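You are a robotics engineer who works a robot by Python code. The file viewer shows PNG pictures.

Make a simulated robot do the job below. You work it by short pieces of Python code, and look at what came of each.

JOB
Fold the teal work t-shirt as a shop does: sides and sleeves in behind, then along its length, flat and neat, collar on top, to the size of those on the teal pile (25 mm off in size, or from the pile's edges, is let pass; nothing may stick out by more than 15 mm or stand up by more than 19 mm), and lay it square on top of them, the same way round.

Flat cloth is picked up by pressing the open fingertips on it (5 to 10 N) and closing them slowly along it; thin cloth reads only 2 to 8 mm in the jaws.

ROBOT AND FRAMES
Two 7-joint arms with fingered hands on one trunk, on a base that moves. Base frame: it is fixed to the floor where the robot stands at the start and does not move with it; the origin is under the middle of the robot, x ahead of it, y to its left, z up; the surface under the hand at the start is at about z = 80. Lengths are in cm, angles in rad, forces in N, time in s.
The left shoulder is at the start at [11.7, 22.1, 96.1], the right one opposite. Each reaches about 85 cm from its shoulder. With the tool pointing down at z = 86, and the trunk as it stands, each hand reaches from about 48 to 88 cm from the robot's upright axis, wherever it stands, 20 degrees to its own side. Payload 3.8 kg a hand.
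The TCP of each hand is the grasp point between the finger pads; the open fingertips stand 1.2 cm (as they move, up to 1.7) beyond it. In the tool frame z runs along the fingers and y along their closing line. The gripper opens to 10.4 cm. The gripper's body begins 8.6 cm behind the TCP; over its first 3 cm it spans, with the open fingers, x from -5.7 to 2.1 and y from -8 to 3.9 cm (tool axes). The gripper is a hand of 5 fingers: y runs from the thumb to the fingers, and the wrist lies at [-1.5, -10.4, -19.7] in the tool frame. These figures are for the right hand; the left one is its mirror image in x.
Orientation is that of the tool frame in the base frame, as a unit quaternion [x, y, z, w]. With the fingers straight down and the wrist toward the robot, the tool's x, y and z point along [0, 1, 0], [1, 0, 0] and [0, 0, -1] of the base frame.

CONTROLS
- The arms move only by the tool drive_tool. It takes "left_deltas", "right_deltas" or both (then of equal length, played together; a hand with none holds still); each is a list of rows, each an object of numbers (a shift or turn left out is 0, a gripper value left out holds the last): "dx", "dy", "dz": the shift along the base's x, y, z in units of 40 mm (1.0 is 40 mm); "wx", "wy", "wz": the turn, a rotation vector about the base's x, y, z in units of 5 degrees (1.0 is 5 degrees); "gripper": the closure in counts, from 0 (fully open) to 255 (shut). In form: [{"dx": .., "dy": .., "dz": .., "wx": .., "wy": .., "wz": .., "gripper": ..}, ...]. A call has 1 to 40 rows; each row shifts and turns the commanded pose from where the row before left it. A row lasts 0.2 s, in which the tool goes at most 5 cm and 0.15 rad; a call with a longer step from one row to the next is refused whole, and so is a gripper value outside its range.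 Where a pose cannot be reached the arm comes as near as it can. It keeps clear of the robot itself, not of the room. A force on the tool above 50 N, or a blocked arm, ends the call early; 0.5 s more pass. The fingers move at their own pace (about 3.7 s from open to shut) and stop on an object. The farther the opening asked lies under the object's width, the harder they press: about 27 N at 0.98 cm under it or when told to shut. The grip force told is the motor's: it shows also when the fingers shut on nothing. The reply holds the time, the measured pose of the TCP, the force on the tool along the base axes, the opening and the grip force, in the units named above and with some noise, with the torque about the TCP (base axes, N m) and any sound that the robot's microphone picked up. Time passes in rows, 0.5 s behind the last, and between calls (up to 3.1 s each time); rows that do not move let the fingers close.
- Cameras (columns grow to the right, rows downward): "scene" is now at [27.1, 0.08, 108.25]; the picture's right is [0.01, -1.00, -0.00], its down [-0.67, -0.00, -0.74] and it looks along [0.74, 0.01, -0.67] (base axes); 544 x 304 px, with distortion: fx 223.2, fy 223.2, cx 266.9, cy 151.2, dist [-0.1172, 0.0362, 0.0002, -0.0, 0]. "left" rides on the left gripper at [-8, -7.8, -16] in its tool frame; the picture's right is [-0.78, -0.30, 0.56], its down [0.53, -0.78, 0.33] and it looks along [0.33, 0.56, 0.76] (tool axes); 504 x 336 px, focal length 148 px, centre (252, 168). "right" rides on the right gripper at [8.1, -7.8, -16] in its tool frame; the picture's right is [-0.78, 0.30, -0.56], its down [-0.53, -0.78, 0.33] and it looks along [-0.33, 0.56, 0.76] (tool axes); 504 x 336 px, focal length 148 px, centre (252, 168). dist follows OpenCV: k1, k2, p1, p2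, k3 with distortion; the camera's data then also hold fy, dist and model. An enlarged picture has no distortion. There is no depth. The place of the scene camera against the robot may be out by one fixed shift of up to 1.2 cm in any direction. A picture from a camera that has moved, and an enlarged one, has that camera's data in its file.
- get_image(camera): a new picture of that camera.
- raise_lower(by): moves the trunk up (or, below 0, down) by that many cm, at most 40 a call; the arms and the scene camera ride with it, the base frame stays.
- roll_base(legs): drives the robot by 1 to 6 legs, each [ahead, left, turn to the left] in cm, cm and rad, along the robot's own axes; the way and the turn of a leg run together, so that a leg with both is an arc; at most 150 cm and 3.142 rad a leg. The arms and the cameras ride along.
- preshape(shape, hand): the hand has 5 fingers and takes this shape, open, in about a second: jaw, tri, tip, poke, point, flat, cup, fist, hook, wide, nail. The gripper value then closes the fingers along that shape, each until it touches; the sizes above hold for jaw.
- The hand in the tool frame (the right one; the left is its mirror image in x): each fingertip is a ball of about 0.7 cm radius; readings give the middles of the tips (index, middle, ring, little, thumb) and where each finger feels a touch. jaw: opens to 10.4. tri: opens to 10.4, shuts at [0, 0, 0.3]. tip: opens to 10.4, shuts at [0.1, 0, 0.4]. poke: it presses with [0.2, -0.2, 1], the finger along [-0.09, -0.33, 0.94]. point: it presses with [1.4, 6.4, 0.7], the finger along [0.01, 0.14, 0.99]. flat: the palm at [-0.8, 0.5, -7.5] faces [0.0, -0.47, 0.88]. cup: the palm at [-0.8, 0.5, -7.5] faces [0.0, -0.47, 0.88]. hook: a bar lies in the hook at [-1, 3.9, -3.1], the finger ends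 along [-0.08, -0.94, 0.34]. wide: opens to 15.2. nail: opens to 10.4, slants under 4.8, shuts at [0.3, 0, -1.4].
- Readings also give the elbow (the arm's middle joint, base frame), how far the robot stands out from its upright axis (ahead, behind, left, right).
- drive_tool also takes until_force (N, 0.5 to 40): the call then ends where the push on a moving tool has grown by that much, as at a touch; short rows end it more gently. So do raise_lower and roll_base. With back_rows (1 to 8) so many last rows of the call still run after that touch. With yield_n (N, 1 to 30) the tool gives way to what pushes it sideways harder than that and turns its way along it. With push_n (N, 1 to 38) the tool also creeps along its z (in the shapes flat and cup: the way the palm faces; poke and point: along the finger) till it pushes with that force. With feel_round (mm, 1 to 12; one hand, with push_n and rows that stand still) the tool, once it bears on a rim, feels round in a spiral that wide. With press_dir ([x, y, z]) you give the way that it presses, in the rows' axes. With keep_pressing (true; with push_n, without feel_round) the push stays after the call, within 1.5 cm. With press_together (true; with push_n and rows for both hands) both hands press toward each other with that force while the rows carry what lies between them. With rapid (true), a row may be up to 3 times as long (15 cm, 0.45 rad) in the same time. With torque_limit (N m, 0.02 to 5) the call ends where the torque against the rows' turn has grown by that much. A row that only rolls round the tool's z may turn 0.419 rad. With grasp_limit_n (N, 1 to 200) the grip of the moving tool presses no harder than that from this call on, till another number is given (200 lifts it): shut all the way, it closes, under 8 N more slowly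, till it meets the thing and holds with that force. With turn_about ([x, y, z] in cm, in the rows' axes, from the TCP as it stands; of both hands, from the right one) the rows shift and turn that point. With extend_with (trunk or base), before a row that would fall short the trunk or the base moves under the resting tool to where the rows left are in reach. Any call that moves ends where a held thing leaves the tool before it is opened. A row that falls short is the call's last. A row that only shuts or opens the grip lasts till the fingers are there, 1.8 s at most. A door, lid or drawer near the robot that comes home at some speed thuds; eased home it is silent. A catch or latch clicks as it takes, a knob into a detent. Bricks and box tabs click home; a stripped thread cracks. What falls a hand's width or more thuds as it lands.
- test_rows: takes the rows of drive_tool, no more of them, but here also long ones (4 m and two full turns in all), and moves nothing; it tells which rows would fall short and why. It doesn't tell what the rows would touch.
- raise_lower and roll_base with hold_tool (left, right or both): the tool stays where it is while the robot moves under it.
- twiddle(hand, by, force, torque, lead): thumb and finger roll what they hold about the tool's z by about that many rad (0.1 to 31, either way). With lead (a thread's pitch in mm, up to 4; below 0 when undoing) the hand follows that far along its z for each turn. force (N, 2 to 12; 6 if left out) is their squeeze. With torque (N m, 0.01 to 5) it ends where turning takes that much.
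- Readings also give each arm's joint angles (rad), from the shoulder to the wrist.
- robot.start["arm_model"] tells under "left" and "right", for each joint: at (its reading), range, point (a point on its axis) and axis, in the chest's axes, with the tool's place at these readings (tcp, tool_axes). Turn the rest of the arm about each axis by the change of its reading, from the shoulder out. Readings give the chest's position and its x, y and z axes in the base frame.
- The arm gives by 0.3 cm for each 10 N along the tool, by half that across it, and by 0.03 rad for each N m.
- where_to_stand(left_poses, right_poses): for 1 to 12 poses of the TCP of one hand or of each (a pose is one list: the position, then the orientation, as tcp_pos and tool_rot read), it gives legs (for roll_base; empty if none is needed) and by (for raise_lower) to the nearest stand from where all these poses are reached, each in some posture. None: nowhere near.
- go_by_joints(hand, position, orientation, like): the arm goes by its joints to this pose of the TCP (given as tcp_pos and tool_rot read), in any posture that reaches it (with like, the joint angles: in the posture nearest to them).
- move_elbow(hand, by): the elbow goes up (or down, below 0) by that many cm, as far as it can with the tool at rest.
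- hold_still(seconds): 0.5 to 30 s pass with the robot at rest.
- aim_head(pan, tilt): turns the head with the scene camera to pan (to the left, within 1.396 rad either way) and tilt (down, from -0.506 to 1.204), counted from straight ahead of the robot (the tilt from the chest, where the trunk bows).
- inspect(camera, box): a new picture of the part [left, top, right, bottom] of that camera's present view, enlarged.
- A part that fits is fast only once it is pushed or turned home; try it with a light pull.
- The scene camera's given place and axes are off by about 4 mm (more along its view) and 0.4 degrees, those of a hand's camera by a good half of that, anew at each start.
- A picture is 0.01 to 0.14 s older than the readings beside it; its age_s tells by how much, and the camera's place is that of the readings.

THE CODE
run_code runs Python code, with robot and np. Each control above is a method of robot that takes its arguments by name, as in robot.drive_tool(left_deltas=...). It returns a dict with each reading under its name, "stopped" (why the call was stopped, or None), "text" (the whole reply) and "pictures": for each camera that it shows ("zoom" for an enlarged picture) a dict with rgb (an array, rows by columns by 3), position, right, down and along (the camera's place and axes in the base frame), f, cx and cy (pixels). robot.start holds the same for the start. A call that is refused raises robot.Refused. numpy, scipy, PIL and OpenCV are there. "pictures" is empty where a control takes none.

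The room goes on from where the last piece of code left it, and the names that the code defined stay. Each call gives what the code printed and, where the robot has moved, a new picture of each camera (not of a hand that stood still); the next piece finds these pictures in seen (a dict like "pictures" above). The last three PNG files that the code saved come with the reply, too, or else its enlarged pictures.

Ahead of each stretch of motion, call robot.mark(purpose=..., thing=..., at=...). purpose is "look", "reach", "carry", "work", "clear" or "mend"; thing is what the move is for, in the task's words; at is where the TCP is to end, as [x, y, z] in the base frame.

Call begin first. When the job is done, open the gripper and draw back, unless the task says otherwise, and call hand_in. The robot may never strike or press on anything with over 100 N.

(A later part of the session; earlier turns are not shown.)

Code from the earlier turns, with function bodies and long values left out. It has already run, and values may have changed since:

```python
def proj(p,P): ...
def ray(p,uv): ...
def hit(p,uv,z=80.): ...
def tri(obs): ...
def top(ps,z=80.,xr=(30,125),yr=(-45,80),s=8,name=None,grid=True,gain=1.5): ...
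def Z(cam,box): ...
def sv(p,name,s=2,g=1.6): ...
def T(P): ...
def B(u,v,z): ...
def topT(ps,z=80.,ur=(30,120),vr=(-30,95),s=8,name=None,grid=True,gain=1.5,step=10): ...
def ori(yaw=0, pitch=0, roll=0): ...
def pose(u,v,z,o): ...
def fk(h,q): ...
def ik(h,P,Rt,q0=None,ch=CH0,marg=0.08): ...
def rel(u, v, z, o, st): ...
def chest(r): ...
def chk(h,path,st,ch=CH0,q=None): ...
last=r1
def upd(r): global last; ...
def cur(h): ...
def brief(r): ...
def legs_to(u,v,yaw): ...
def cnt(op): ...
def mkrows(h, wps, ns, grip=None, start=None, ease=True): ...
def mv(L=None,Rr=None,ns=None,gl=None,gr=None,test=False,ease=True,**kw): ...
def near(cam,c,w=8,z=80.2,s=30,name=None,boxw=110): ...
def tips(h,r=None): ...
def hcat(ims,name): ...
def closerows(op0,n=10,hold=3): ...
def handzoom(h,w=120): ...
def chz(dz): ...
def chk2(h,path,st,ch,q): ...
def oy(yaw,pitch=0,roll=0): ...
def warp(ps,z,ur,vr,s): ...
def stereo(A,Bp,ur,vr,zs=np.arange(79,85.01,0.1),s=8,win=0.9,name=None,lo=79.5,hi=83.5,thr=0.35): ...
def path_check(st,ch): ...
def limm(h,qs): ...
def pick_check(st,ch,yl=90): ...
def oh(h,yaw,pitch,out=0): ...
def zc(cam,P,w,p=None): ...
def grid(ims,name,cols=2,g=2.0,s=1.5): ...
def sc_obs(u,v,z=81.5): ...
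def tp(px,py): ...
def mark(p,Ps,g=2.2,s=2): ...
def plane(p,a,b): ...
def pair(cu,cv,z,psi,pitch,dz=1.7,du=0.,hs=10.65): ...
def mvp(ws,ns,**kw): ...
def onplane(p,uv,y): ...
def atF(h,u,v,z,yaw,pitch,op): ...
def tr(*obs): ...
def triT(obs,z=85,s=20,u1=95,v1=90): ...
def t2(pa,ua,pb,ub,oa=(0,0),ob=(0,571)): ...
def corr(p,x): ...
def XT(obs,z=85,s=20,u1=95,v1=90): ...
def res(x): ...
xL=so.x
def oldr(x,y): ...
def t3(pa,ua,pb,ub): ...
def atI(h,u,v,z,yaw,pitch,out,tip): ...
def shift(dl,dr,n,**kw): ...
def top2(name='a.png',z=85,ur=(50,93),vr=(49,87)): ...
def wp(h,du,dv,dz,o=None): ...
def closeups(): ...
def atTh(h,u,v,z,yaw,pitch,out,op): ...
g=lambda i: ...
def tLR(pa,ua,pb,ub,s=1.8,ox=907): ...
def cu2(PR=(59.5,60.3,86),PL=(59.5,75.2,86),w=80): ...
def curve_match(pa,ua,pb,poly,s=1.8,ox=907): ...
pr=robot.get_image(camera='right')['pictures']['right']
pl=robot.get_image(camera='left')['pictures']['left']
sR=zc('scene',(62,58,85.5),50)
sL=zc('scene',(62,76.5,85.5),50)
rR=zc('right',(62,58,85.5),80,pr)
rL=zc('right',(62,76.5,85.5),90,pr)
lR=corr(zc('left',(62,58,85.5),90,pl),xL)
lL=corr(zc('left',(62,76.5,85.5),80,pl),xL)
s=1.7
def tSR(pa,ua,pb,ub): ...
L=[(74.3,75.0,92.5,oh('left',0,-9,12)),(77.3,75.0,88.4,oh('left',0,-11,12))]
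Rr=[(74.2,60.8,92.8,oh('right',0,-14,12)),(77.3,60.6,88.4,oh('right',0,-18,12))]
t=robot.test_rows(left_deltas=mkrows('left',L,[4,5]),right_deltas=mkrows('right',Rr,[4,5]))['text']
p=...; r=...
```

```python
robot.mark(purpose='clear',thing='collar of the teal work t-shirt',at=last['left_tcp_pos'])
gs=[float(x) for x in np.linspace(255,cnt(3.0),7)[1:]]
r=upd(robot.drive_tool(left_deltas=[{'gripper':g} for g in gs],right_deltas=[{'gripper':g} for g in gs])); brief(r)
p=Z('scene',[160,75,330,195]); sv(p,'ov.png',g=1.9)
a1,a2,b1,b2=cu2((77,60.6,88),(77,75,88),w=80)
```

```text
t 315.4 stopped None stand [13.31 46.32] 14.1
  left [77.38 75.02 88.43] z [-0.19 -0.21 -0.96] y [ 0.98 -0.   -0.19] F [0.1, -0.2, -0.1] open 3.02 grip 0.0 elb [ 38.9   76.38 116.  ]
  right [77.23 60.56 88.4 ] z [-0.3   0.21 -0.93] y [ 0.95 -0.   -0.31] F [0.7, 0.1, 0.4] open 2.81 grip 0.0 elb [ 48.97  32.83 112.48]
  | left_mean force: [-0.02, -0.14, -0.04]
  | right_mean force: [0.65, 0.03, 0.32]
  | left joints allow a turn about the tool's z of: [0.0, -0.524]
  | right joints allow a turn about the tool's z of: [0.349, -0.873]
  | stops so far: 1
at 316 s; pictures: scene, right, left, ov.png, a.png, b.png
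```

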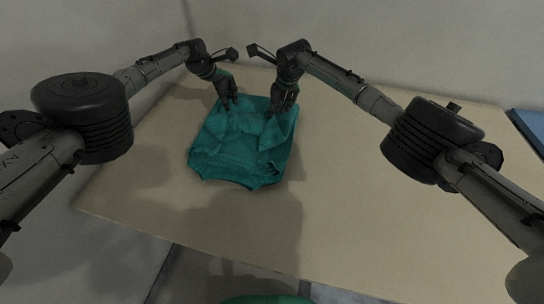

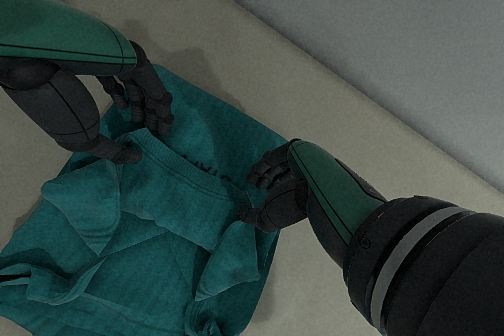

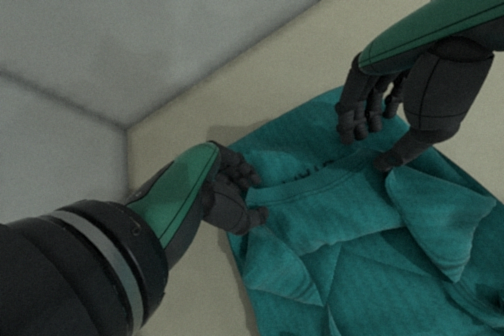

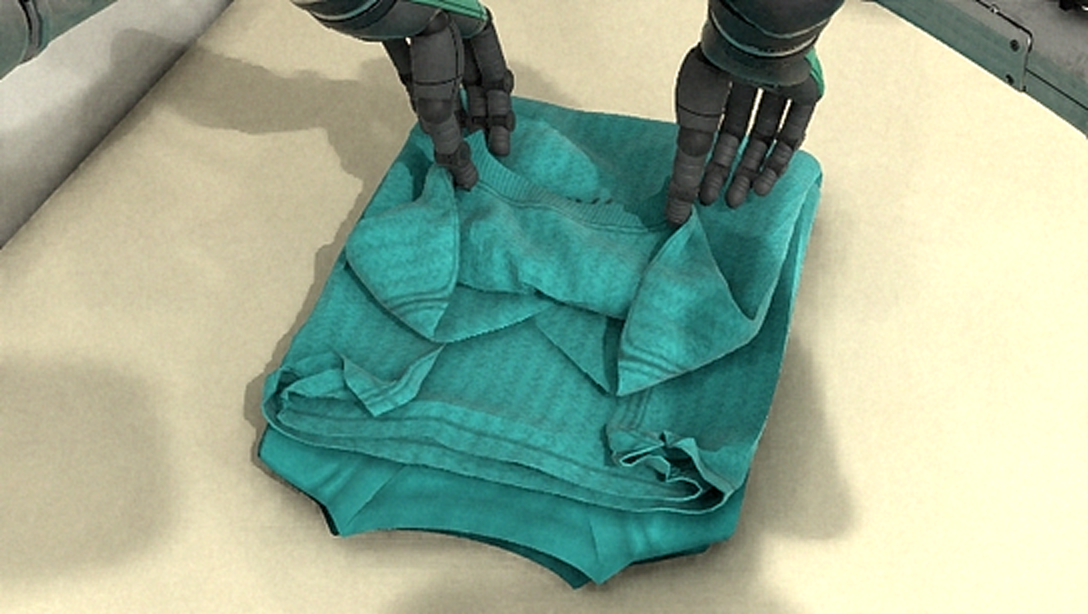

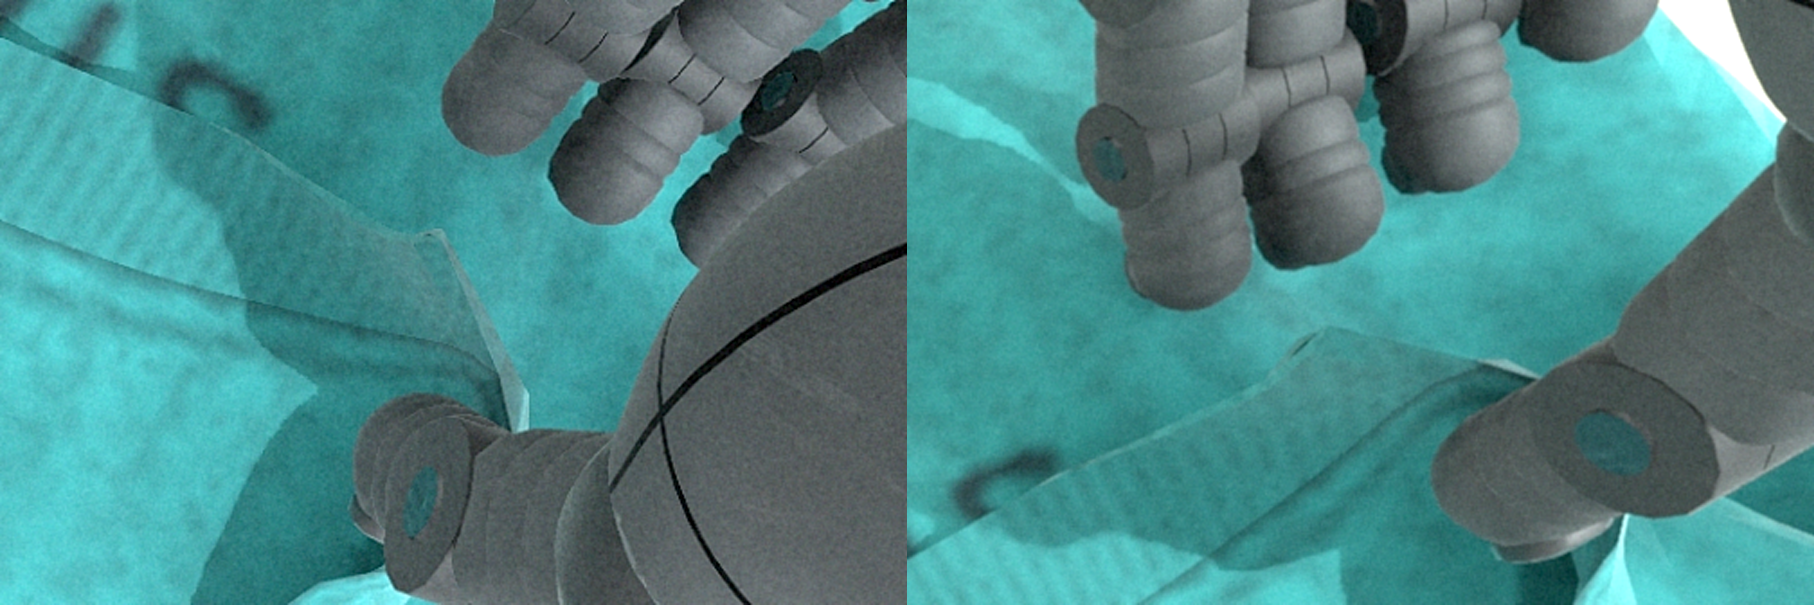

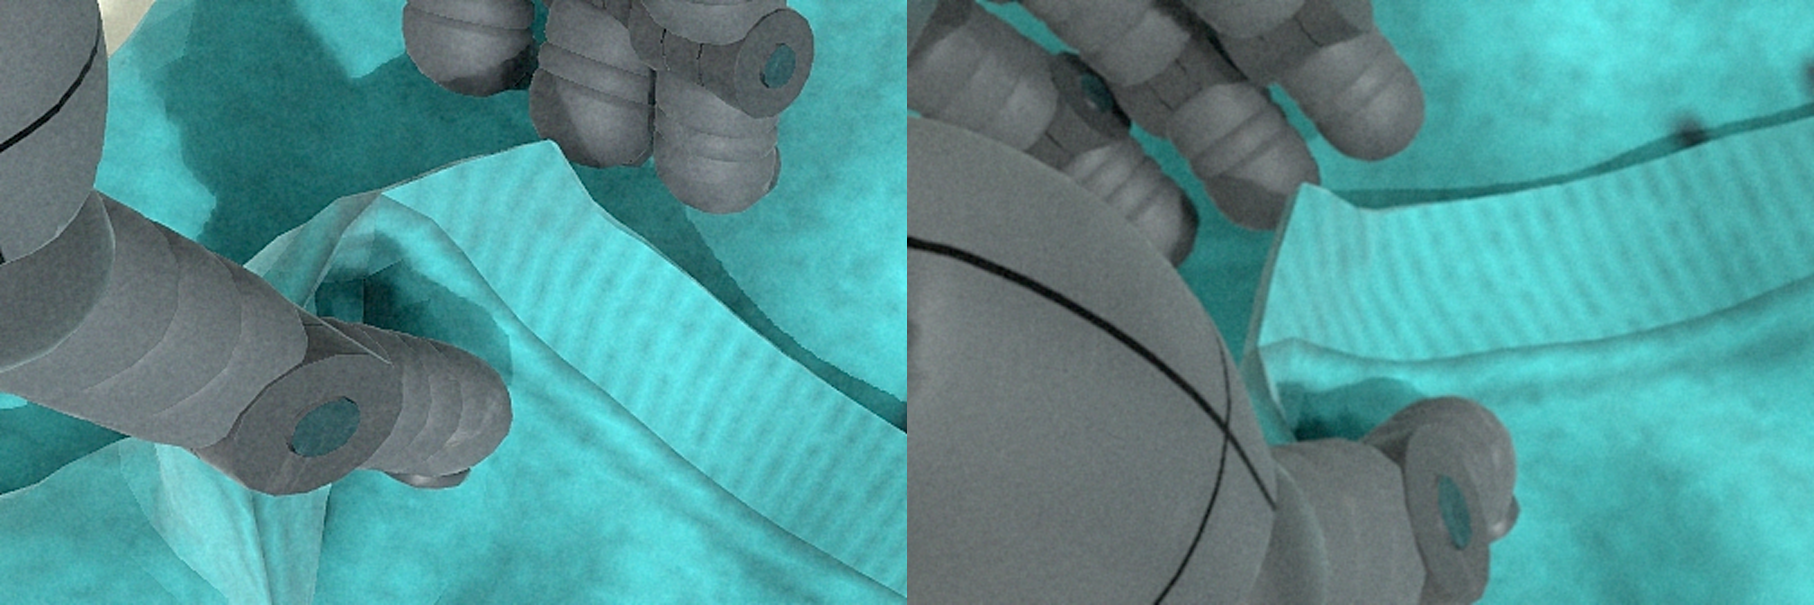

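```python
tL=[-0.62,4.22,0.4]; tR=[0.61,4.22,0.38]
L=[wp('left',0.2,0,1.0),wp('left',-1.2,0,5.0),atI('left',66.0,76.6,91.5,0,-16,8,tL),atI('left',63.4,76.6,87.3,0,-16,7,tL)]
Rr=[wp('right',0.2,0,1.0),wp('right',-1.2,0,5.0),atI('right',66.0,59.2,91.5,0,-16,8,tR),atI('right',63.2,59.2,87.3,0,-16,7,tR)]
ns=[3,3,6,4]
t=robot.test_rows(left_deltas=mkrows('left',L,ns),right_deltas=mkrows('right',Rr,ns))['text']; print(t.split('\n')[0])
if t.startswith('every row'):
    robot.mark(purpose='reach',thing='curled hem flaps of the teal work t-shirt',at=B(*L[-1][:3]).tolist())
    r=mv(L,Rr,ns,gl=cnt(7.0),gr=cnt(7.0))
    print(tips('left').round(1)); print(tips('right').round(1))
    p=Z('scene',[160,75,330,195]); sv(p,'ov.png',g=1.9)
    a1,a2,b1,b2=cu2((62,58.5,85.3),(62,77,85.3),w=80)
else: print(t)
```

```text
every row is in reach
t 319.6 stopped None stand [13.31 46.32] 14.1
  left [59.33 77.25 88.73] z [-0.27 -0.12 -0.95] y [ 0.96  0.01 -0.27] F [0.0, -0.2, 0.1] open 6.89 grip 0.1 elb [ 27.02  92.92 124.11]
  right [59.24 58.61 88.78] z [-0.28  0.12 -0.95] y [ 0.96  0.   -0.28] F [0.4, -0.1, 0.1] open 7.23 grip 0.1 elb [ 48.57  22.34 109.39]
  | left joints allow a turn about the tool's z of: [1.745, -2.269]
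  | right joints allow a turn about the tool's z of: [1.92, -2.793]
  | stops so far: 1
[[63.3 76.7 87.3]
 [63.2 78.3 87.1]
 [63.2 80.1 87.2]
 [63.4 81.6 88.2]
 [55.1 77.2 89.7]]
[[63.2 59.2 87.3]
 [63.2 57.6 87.1]
 [63.2 55.9 87.3]
 [63.5 54.3 88.3]
 [54.9 58.7 89.8]]
at 320 s; pictures: scene, right, left, ov.png, a.png, b.png
```

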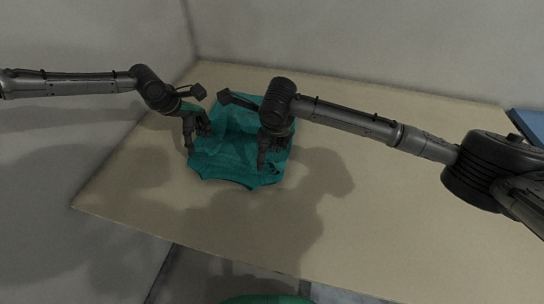

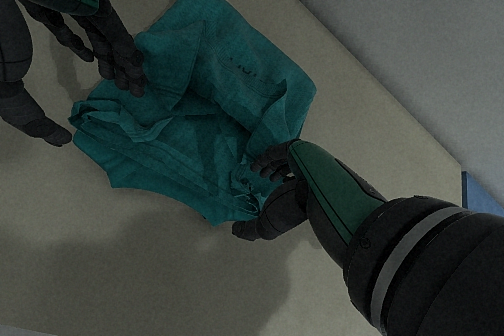

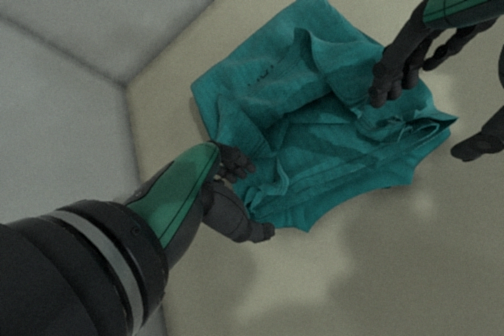

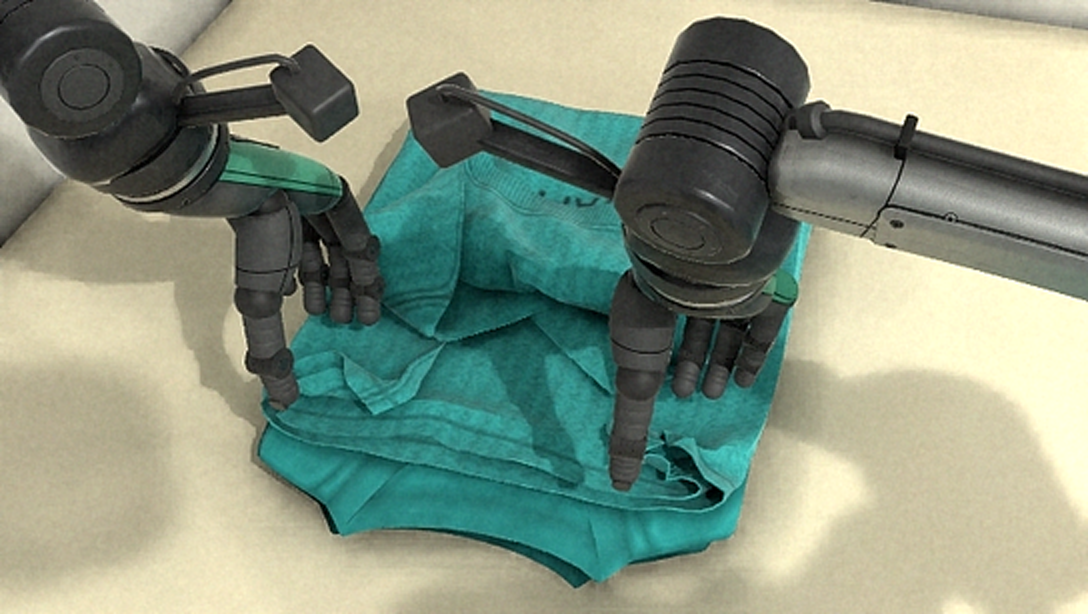

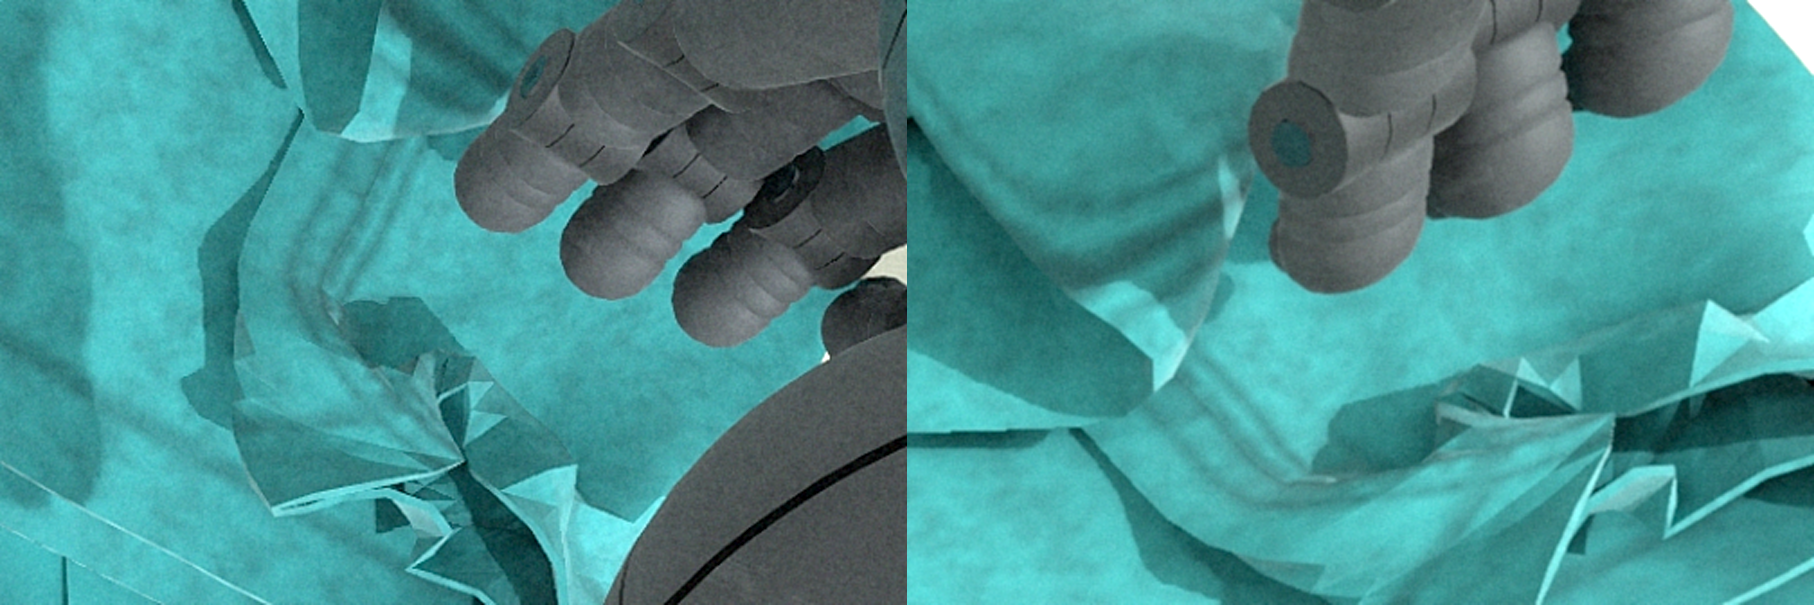

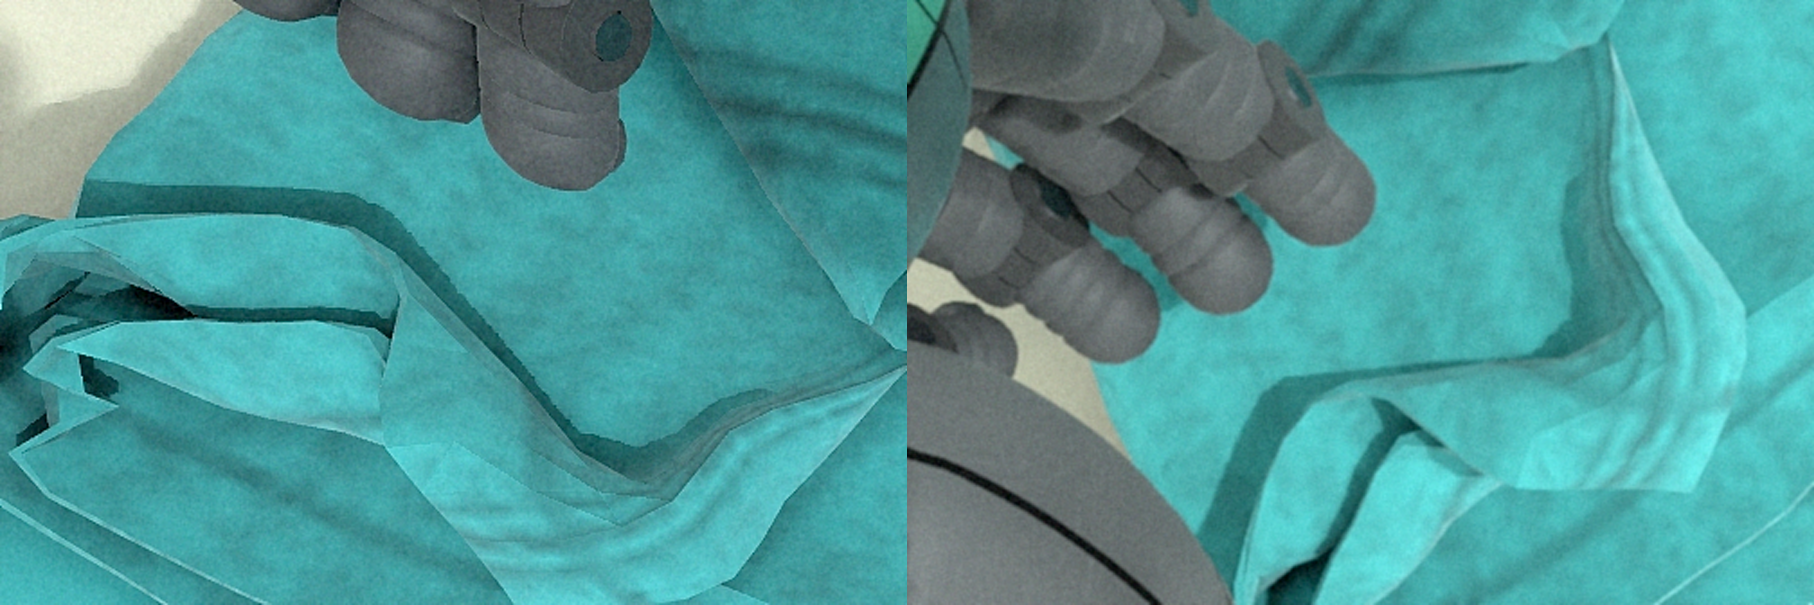

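```python
L=[atI('left',63.0,76.7,84.75,0,-22,7,tL),atI('left',60.5,76.5,84.6,0,-28,7,tL),atI('left',57.9,76.0,84.3,0,-28,7,tL)]
Rr=[atI('right',62.9,58.9,84.75,0,-22,7,tR),atI('right',60.4,59.0,84.6,0,-28,7,tR),atI('right',57.8,59.5,84.3,0,-28,7,tR)]
ns=[4,5,5]
t=robot.test_rows(left_deltas=mkrows('left',L,ns),right_deltas=mkrows('right',Rr,ns))['text']; print(t.split('\n')[0])
if t.startswith('every row'):
    robot.mark(purpose='work',thing='brush the hem flaps of the teal work t-shirt flat',at=B(*L[-1][:3]).tolist())
    r=mv(L,Rr,ns)
    print(tips('left').round(1)); print(tips('right').round(1))
    p=Z('scene',[160,75,330,195]); sv(p,'ov.png',g=1.9)
    a1,a2,b1,b2=cu2((59,58.5,84.3),(59,77,84.3),w=80)
else: print(t)
```

```text
every row is in reach
t 322.9 stopped None stand [13.31 46.32] 14.1
  left [54.4  76.69 86.61] z [-0.46 -0.12 -0.88] y [ 0.88 -0.   -0.47] F [0.7, -0.1, 0.6] open 6.89 grip 0.0 elb [ 27.32  92.89 123.2 ]
  right [54.29 58.82 86.55] z [-0.46  0.12 -0.88] y [ 0.88  0.   -0.47] F [1.3, -0.6, 0.9] open 7.23 grip 0.1 elb [ 47.79  22.65 107.59]
  | left joints allow a turn about the tool's z of: [1.745, -2.269]
  | right joints allow a turn about the tool's z of: [1.745, -2.793]
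  | stops so far: 1
[[58.  76.1 84.4]
 [57.9 77.7 84.2]
 [58.  79.4 84.3]
 [58.3 81.  85.2]
 [50.5 76.7 88.4]]
[[57.9 59.4 84.3]
 [57.8 57.8 84.1]
 [57.9 56.1 84.3]
 [58.4 54.5 85.2]
 [50.3 58.9 88.4]]
at 324 s; pictures: scene, right, left, ov.png, a.png, b.png
```

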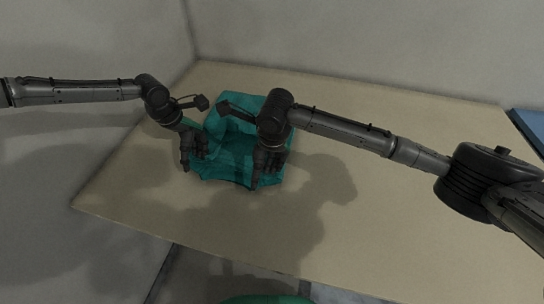

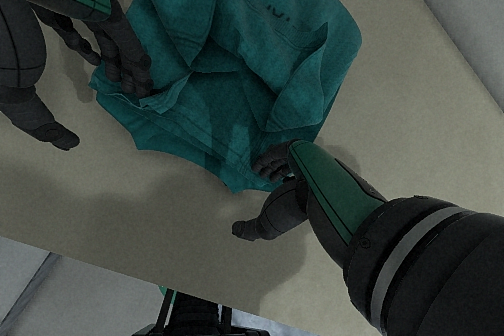

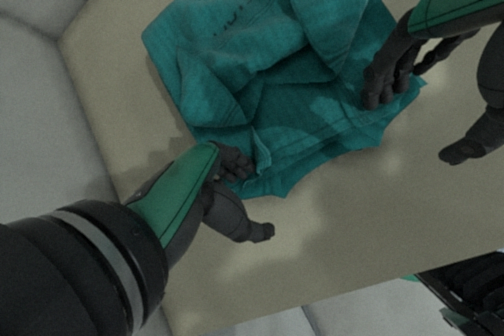

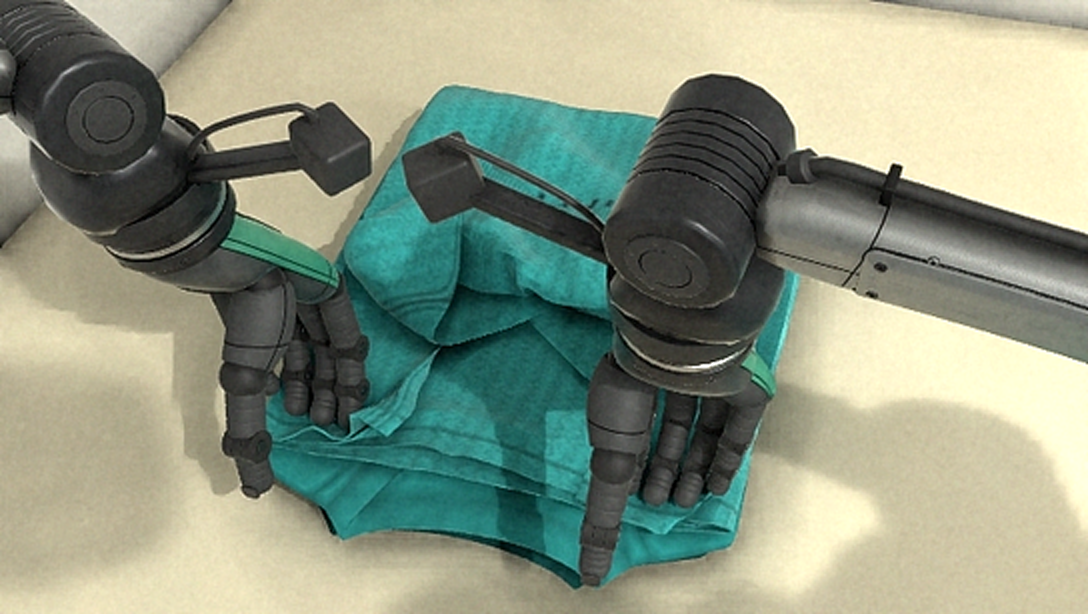

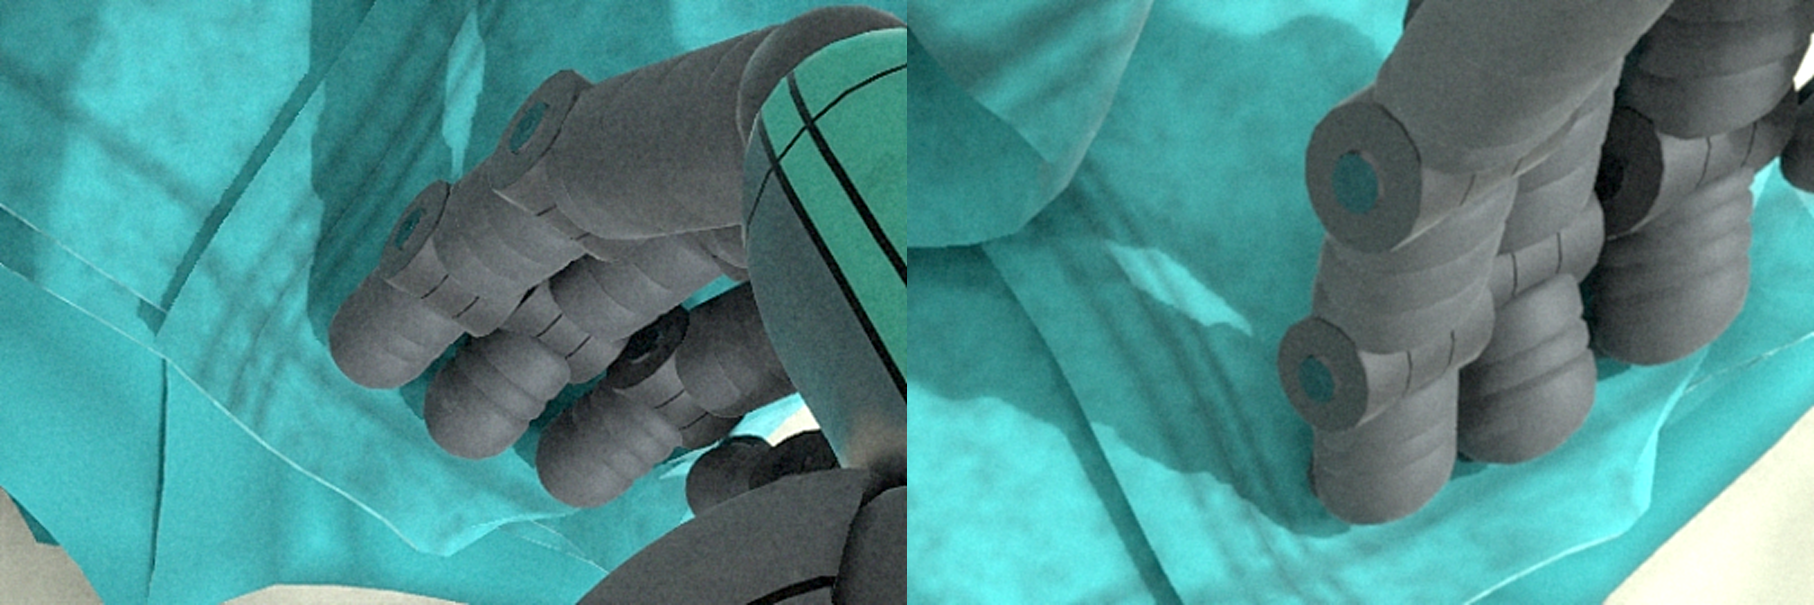

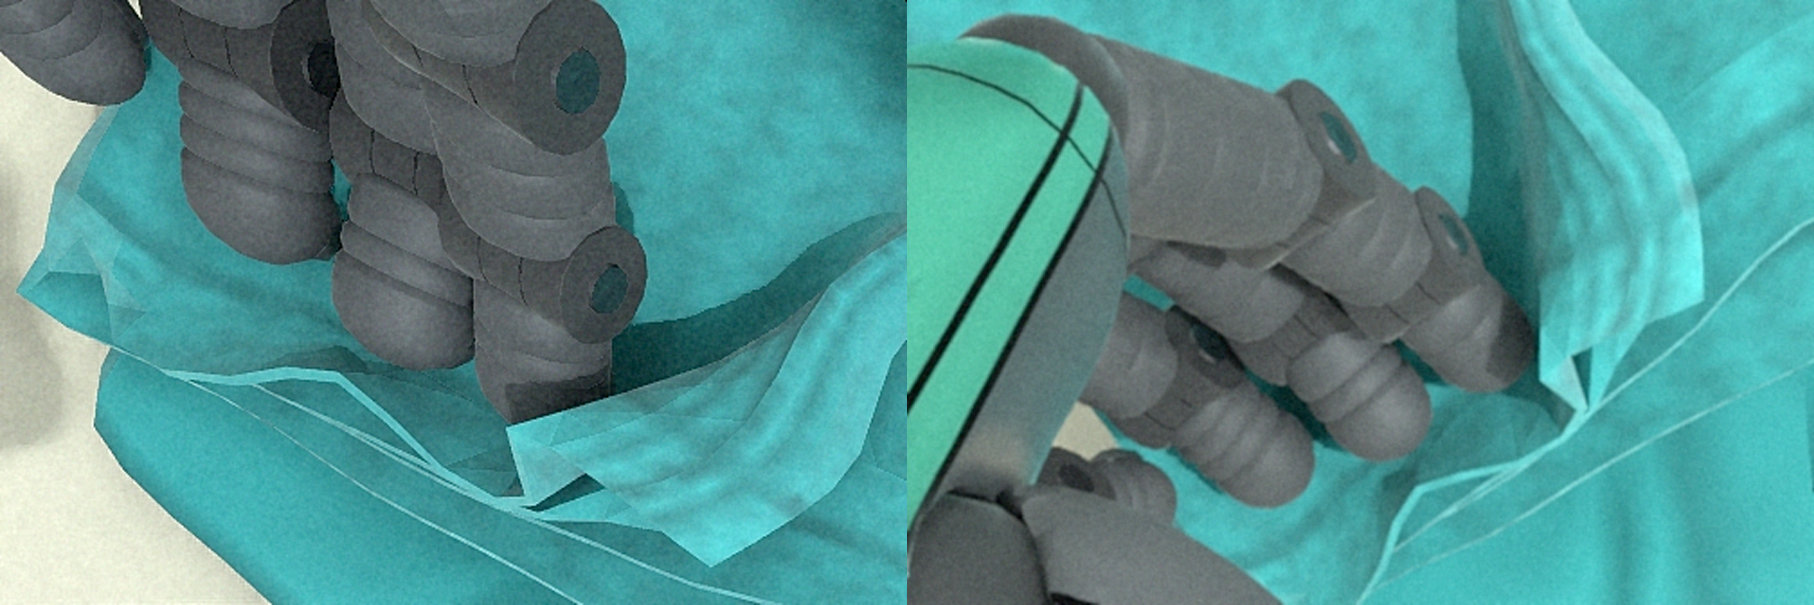

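```python
L=[atI('left',58.4,76.2,84.6,0,-28,7,tL),atI('left',58.8,75.9,84.6,0,-28,7,tL),atI('left',58.7,72.8,84.5,0,-28,8,tL),atI('left',58.0,70.2,84.3,0,-28,9,tL)]
Rr=[atI('right',56.6,59.5,84.1,0,-28,7,tR),atI('right',56.4,58.3,87.0,0,-26,9,tR),atI('right',62,56.5,92.0,0,-22,12,tR),atI('right',72,57.0,94.0,0,-18,12,tR)]
ns=[3,3,5,5]
t=robot.test_rows(left_deltas=mkrows('left',L,ns),right_deltas=mkrows('right',Rr,ns))['text']; print(t.split('\n')[0])
for a_,b_ in zip(L,Rr): print(np.linalg.norm(B(*a_[:3])+a_[3].apply([-8,-7.8,-16])-B(*b_[:3])-b_[3].apply([8.1,-7.8,-16])).round(1))
if t.startswith('every row'):
    robot.mark(purpose='work',thing='brush the hem flaps of the teal work t-shirt flat',at=B(*L[-1][:3]).tolist())
    r=mv(L,Rr,ns)
    print(tips('left').round(1)); print(tips('right').round(1))
    p=Z('scene',[160,75,330,195]); sv(p,'ov.png',g=1.9)
    a1,a2,b1,b2=cu2((59,58.5,84.3),(60,74,84.3),w=80)
else: print(t)
```

```text
every row is in reach
6.2
8.4
10.5
14.6
t 327.2 stopped None stand [13.31 46.32] 14.1
  left [54.41 70.89 86.55] z [-0.46 -0.15 -0.87] y [ 0.88  0.   -0.47] F [0.6, 0.4, 0.8] open 6.94 grip 0.1 elb [ 29.49  91.28 123.42]
  right [67.99 56.31 95.49] z [-0.3   0.21 -0.93] y [ 0.95 -0.   -0.31] F [0.2, 0.0, 0.3] open 7.2 grip 0.1 elb [ 49.52  21.43 112.3 ]
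  | left joints allow a turn about the tool's z of: [1.92, -2.269]
  | right joints allow a turn about the tool's z of: [1.396, -2.094]
  | stops so far: 1
[[58.  70.3 84.4]
 [57.9 71.9 84.1]
 [58.  73.6 84.2]
 [58.2 75.3 85.1]
 [50.5 70.9 88.4]]
[[72.  57.  94. ]
 [71.8 55.4 93.6]
 [71.8 53.7 93.6]
 [72.1 51.9 94.4]
 [63.7 56.4 96.6]]
at 328 s; pictures: scene, right, left, ov.png, a.png, b.png
```

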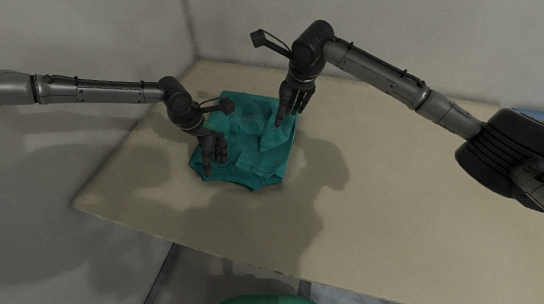

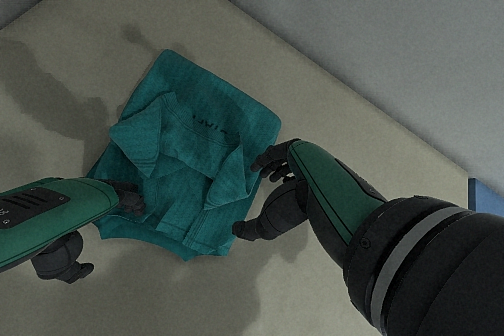

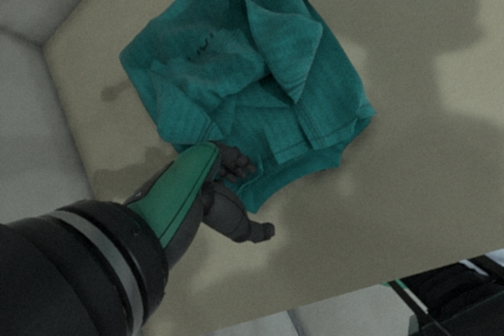

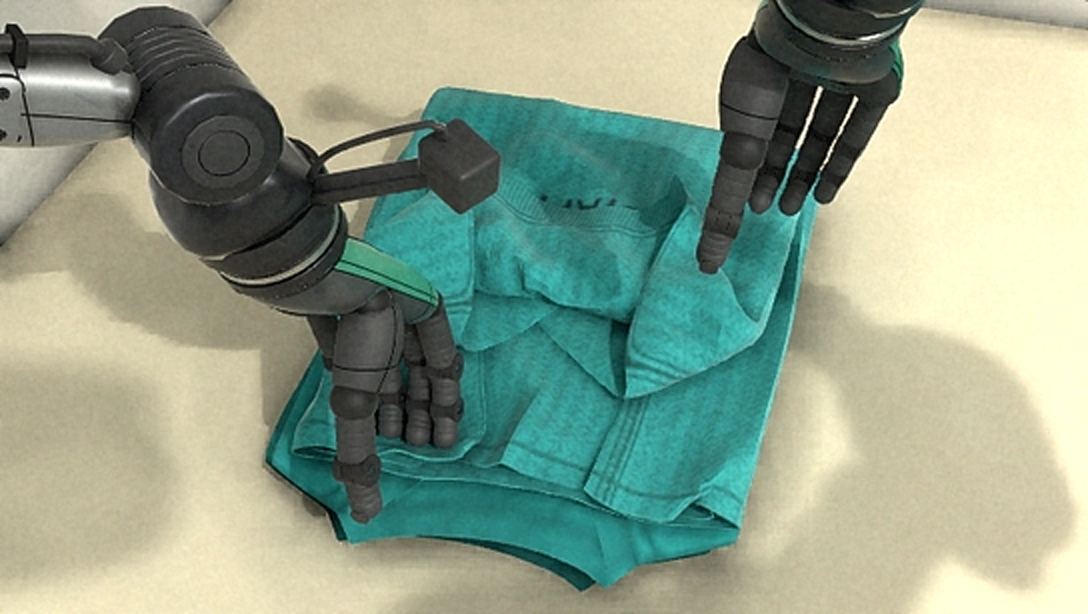

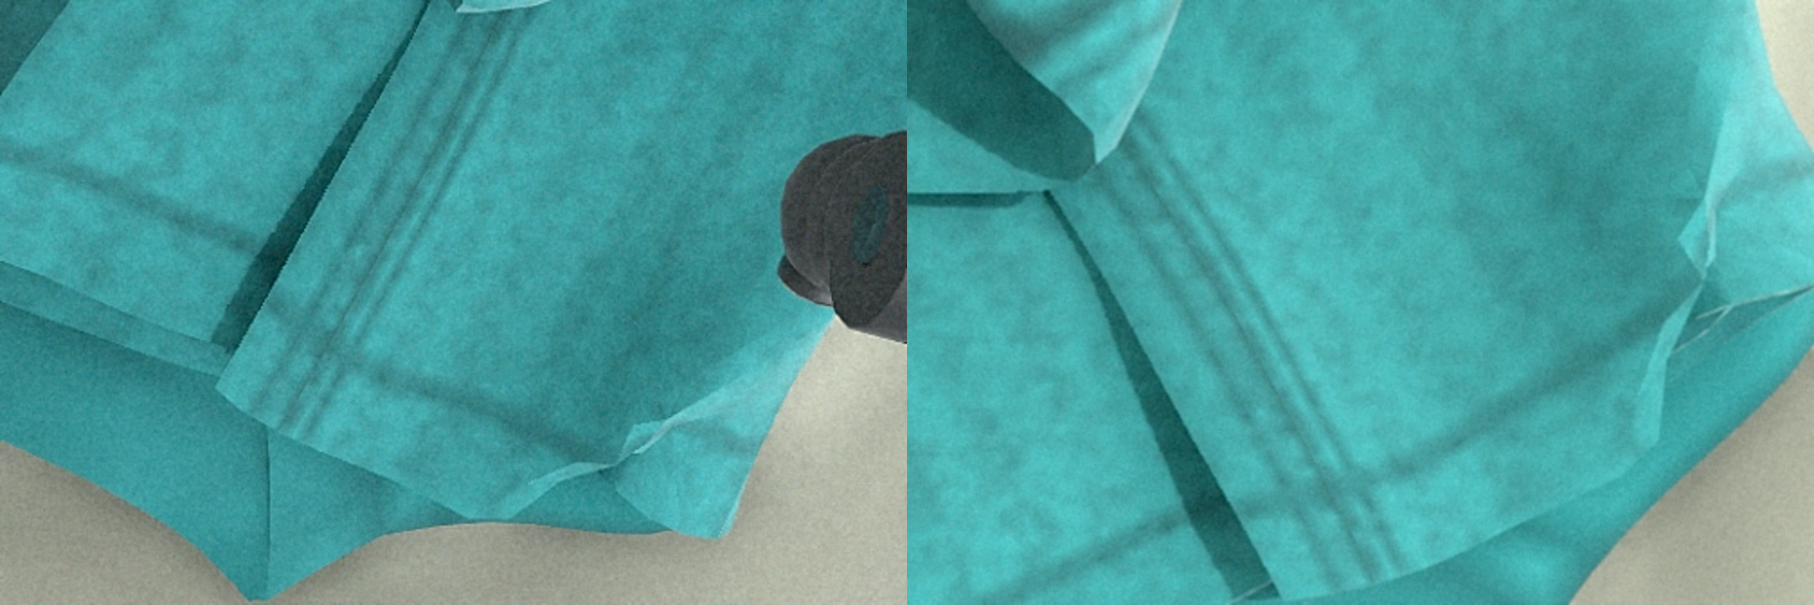

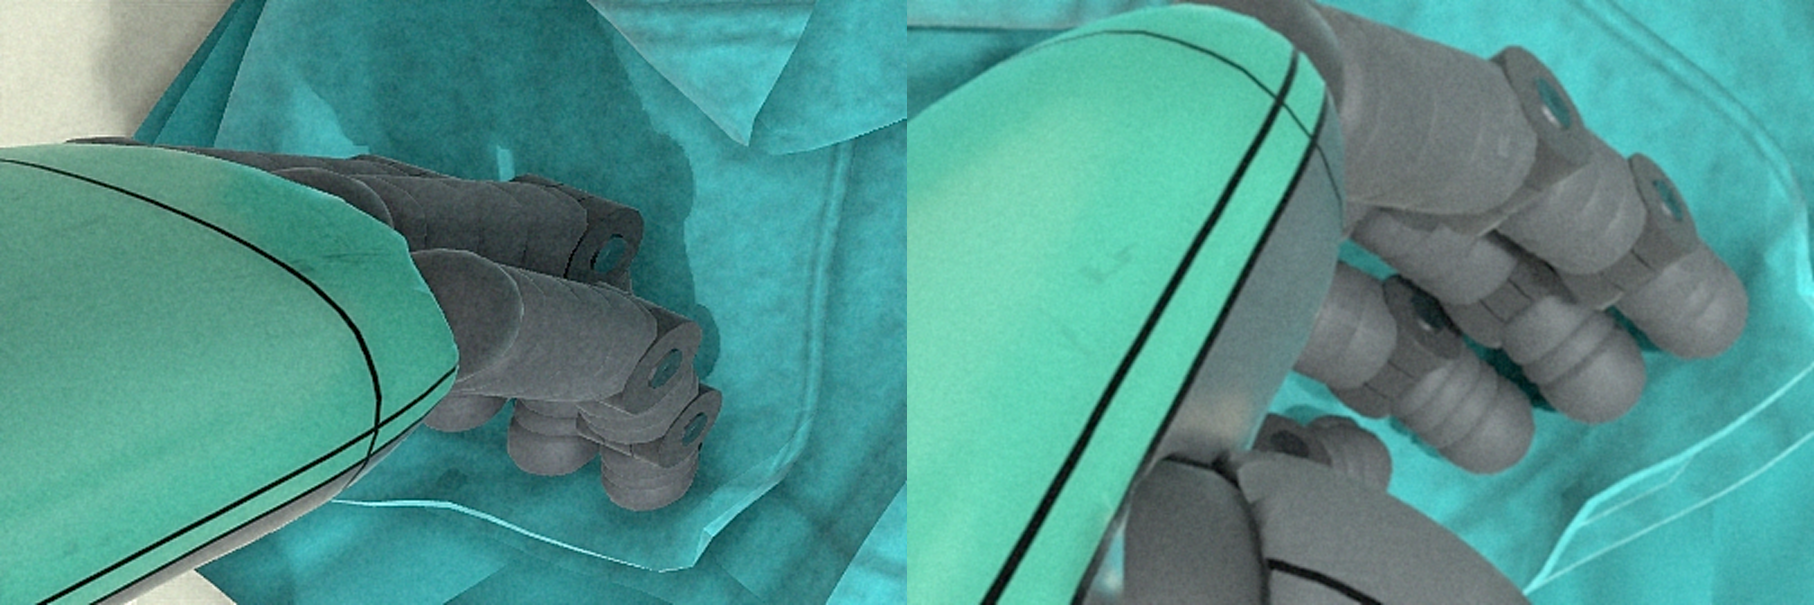

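```python
SCs,q=top2(z=83.5)
```

```text
at 328 s; pictures: a.png
```

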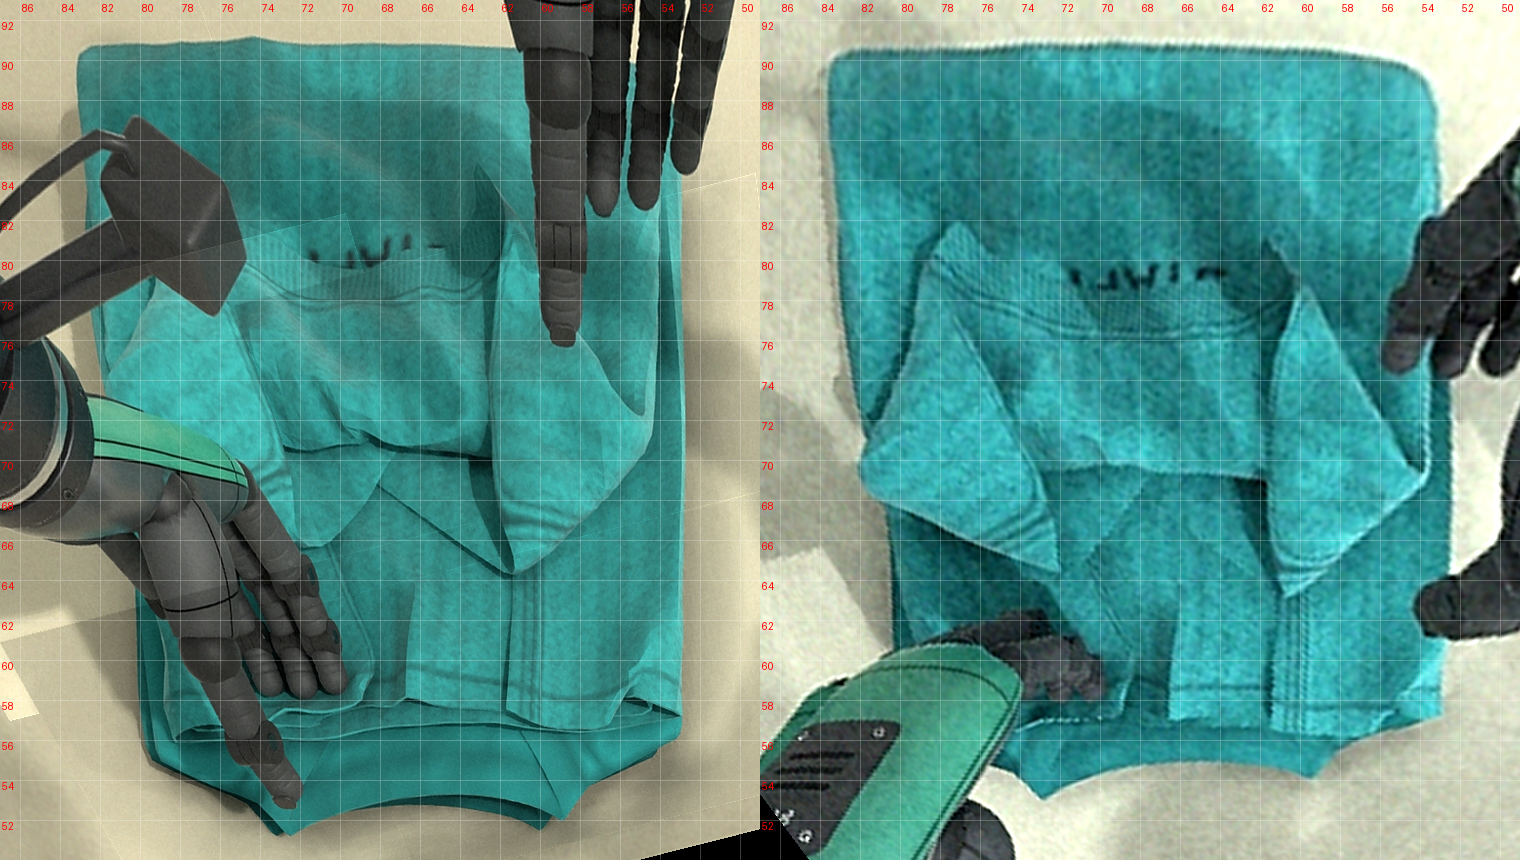

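```python
L=[atI('left',58.2,70.5,85.6,0,-28,8,tL),atI('left',58.8,74.4,85.7,0,-26,7,tL),atI('left',58.8,74.9,84.2,0,-26,7,tL),atI('left',58.7,77.0,84.15,0,-26,7,tL)]
ns=[2,3,3,5]
robot.mark(purpose='mend',thing='left hem corner of the teal work t-shirt',at=B(*L[-1][:3]).tolist())
r=mv(L,None,ns)
print(tips('left').round(1))
SCs,q=top2(z=83.5)
p=Z('scene',[160,75,330,195]); sv(p,'ov.png',g=1.9)
```

```text
t 330.5 stopped None stand [13.31 46.32] 14.1
  left [55.02 77.59 86.21] z [-0.44 -0.13 -0.89] y [ 0.9  -0.   -0.44] F [-0.1, -0.6, 0.5] open 6.94 grip 0.2 elb [ 26.97  93.13 122.9 ]
  right [68.01 56.3  95.51] z [-0.3   0.21 -0.93] y [ 0.95 -0.   -0.31] F [0.3, -0.1, 0.4] open 7.2 grip 0.0 elb [ 49.51  21.42 112.39]
  | left joints allow a turn about the tool's z of: [1.571, -2.269]
  | stops so far: 1
[[58.7 77.  84.1]
 [58.6 78.6 83.9]
 [58.7 80.3 83.9]
 [59.  81.9 84.9]
 [51.  77.6 87.9]]
at 331 s; pictures: scene, left, a.png, ov.png
```

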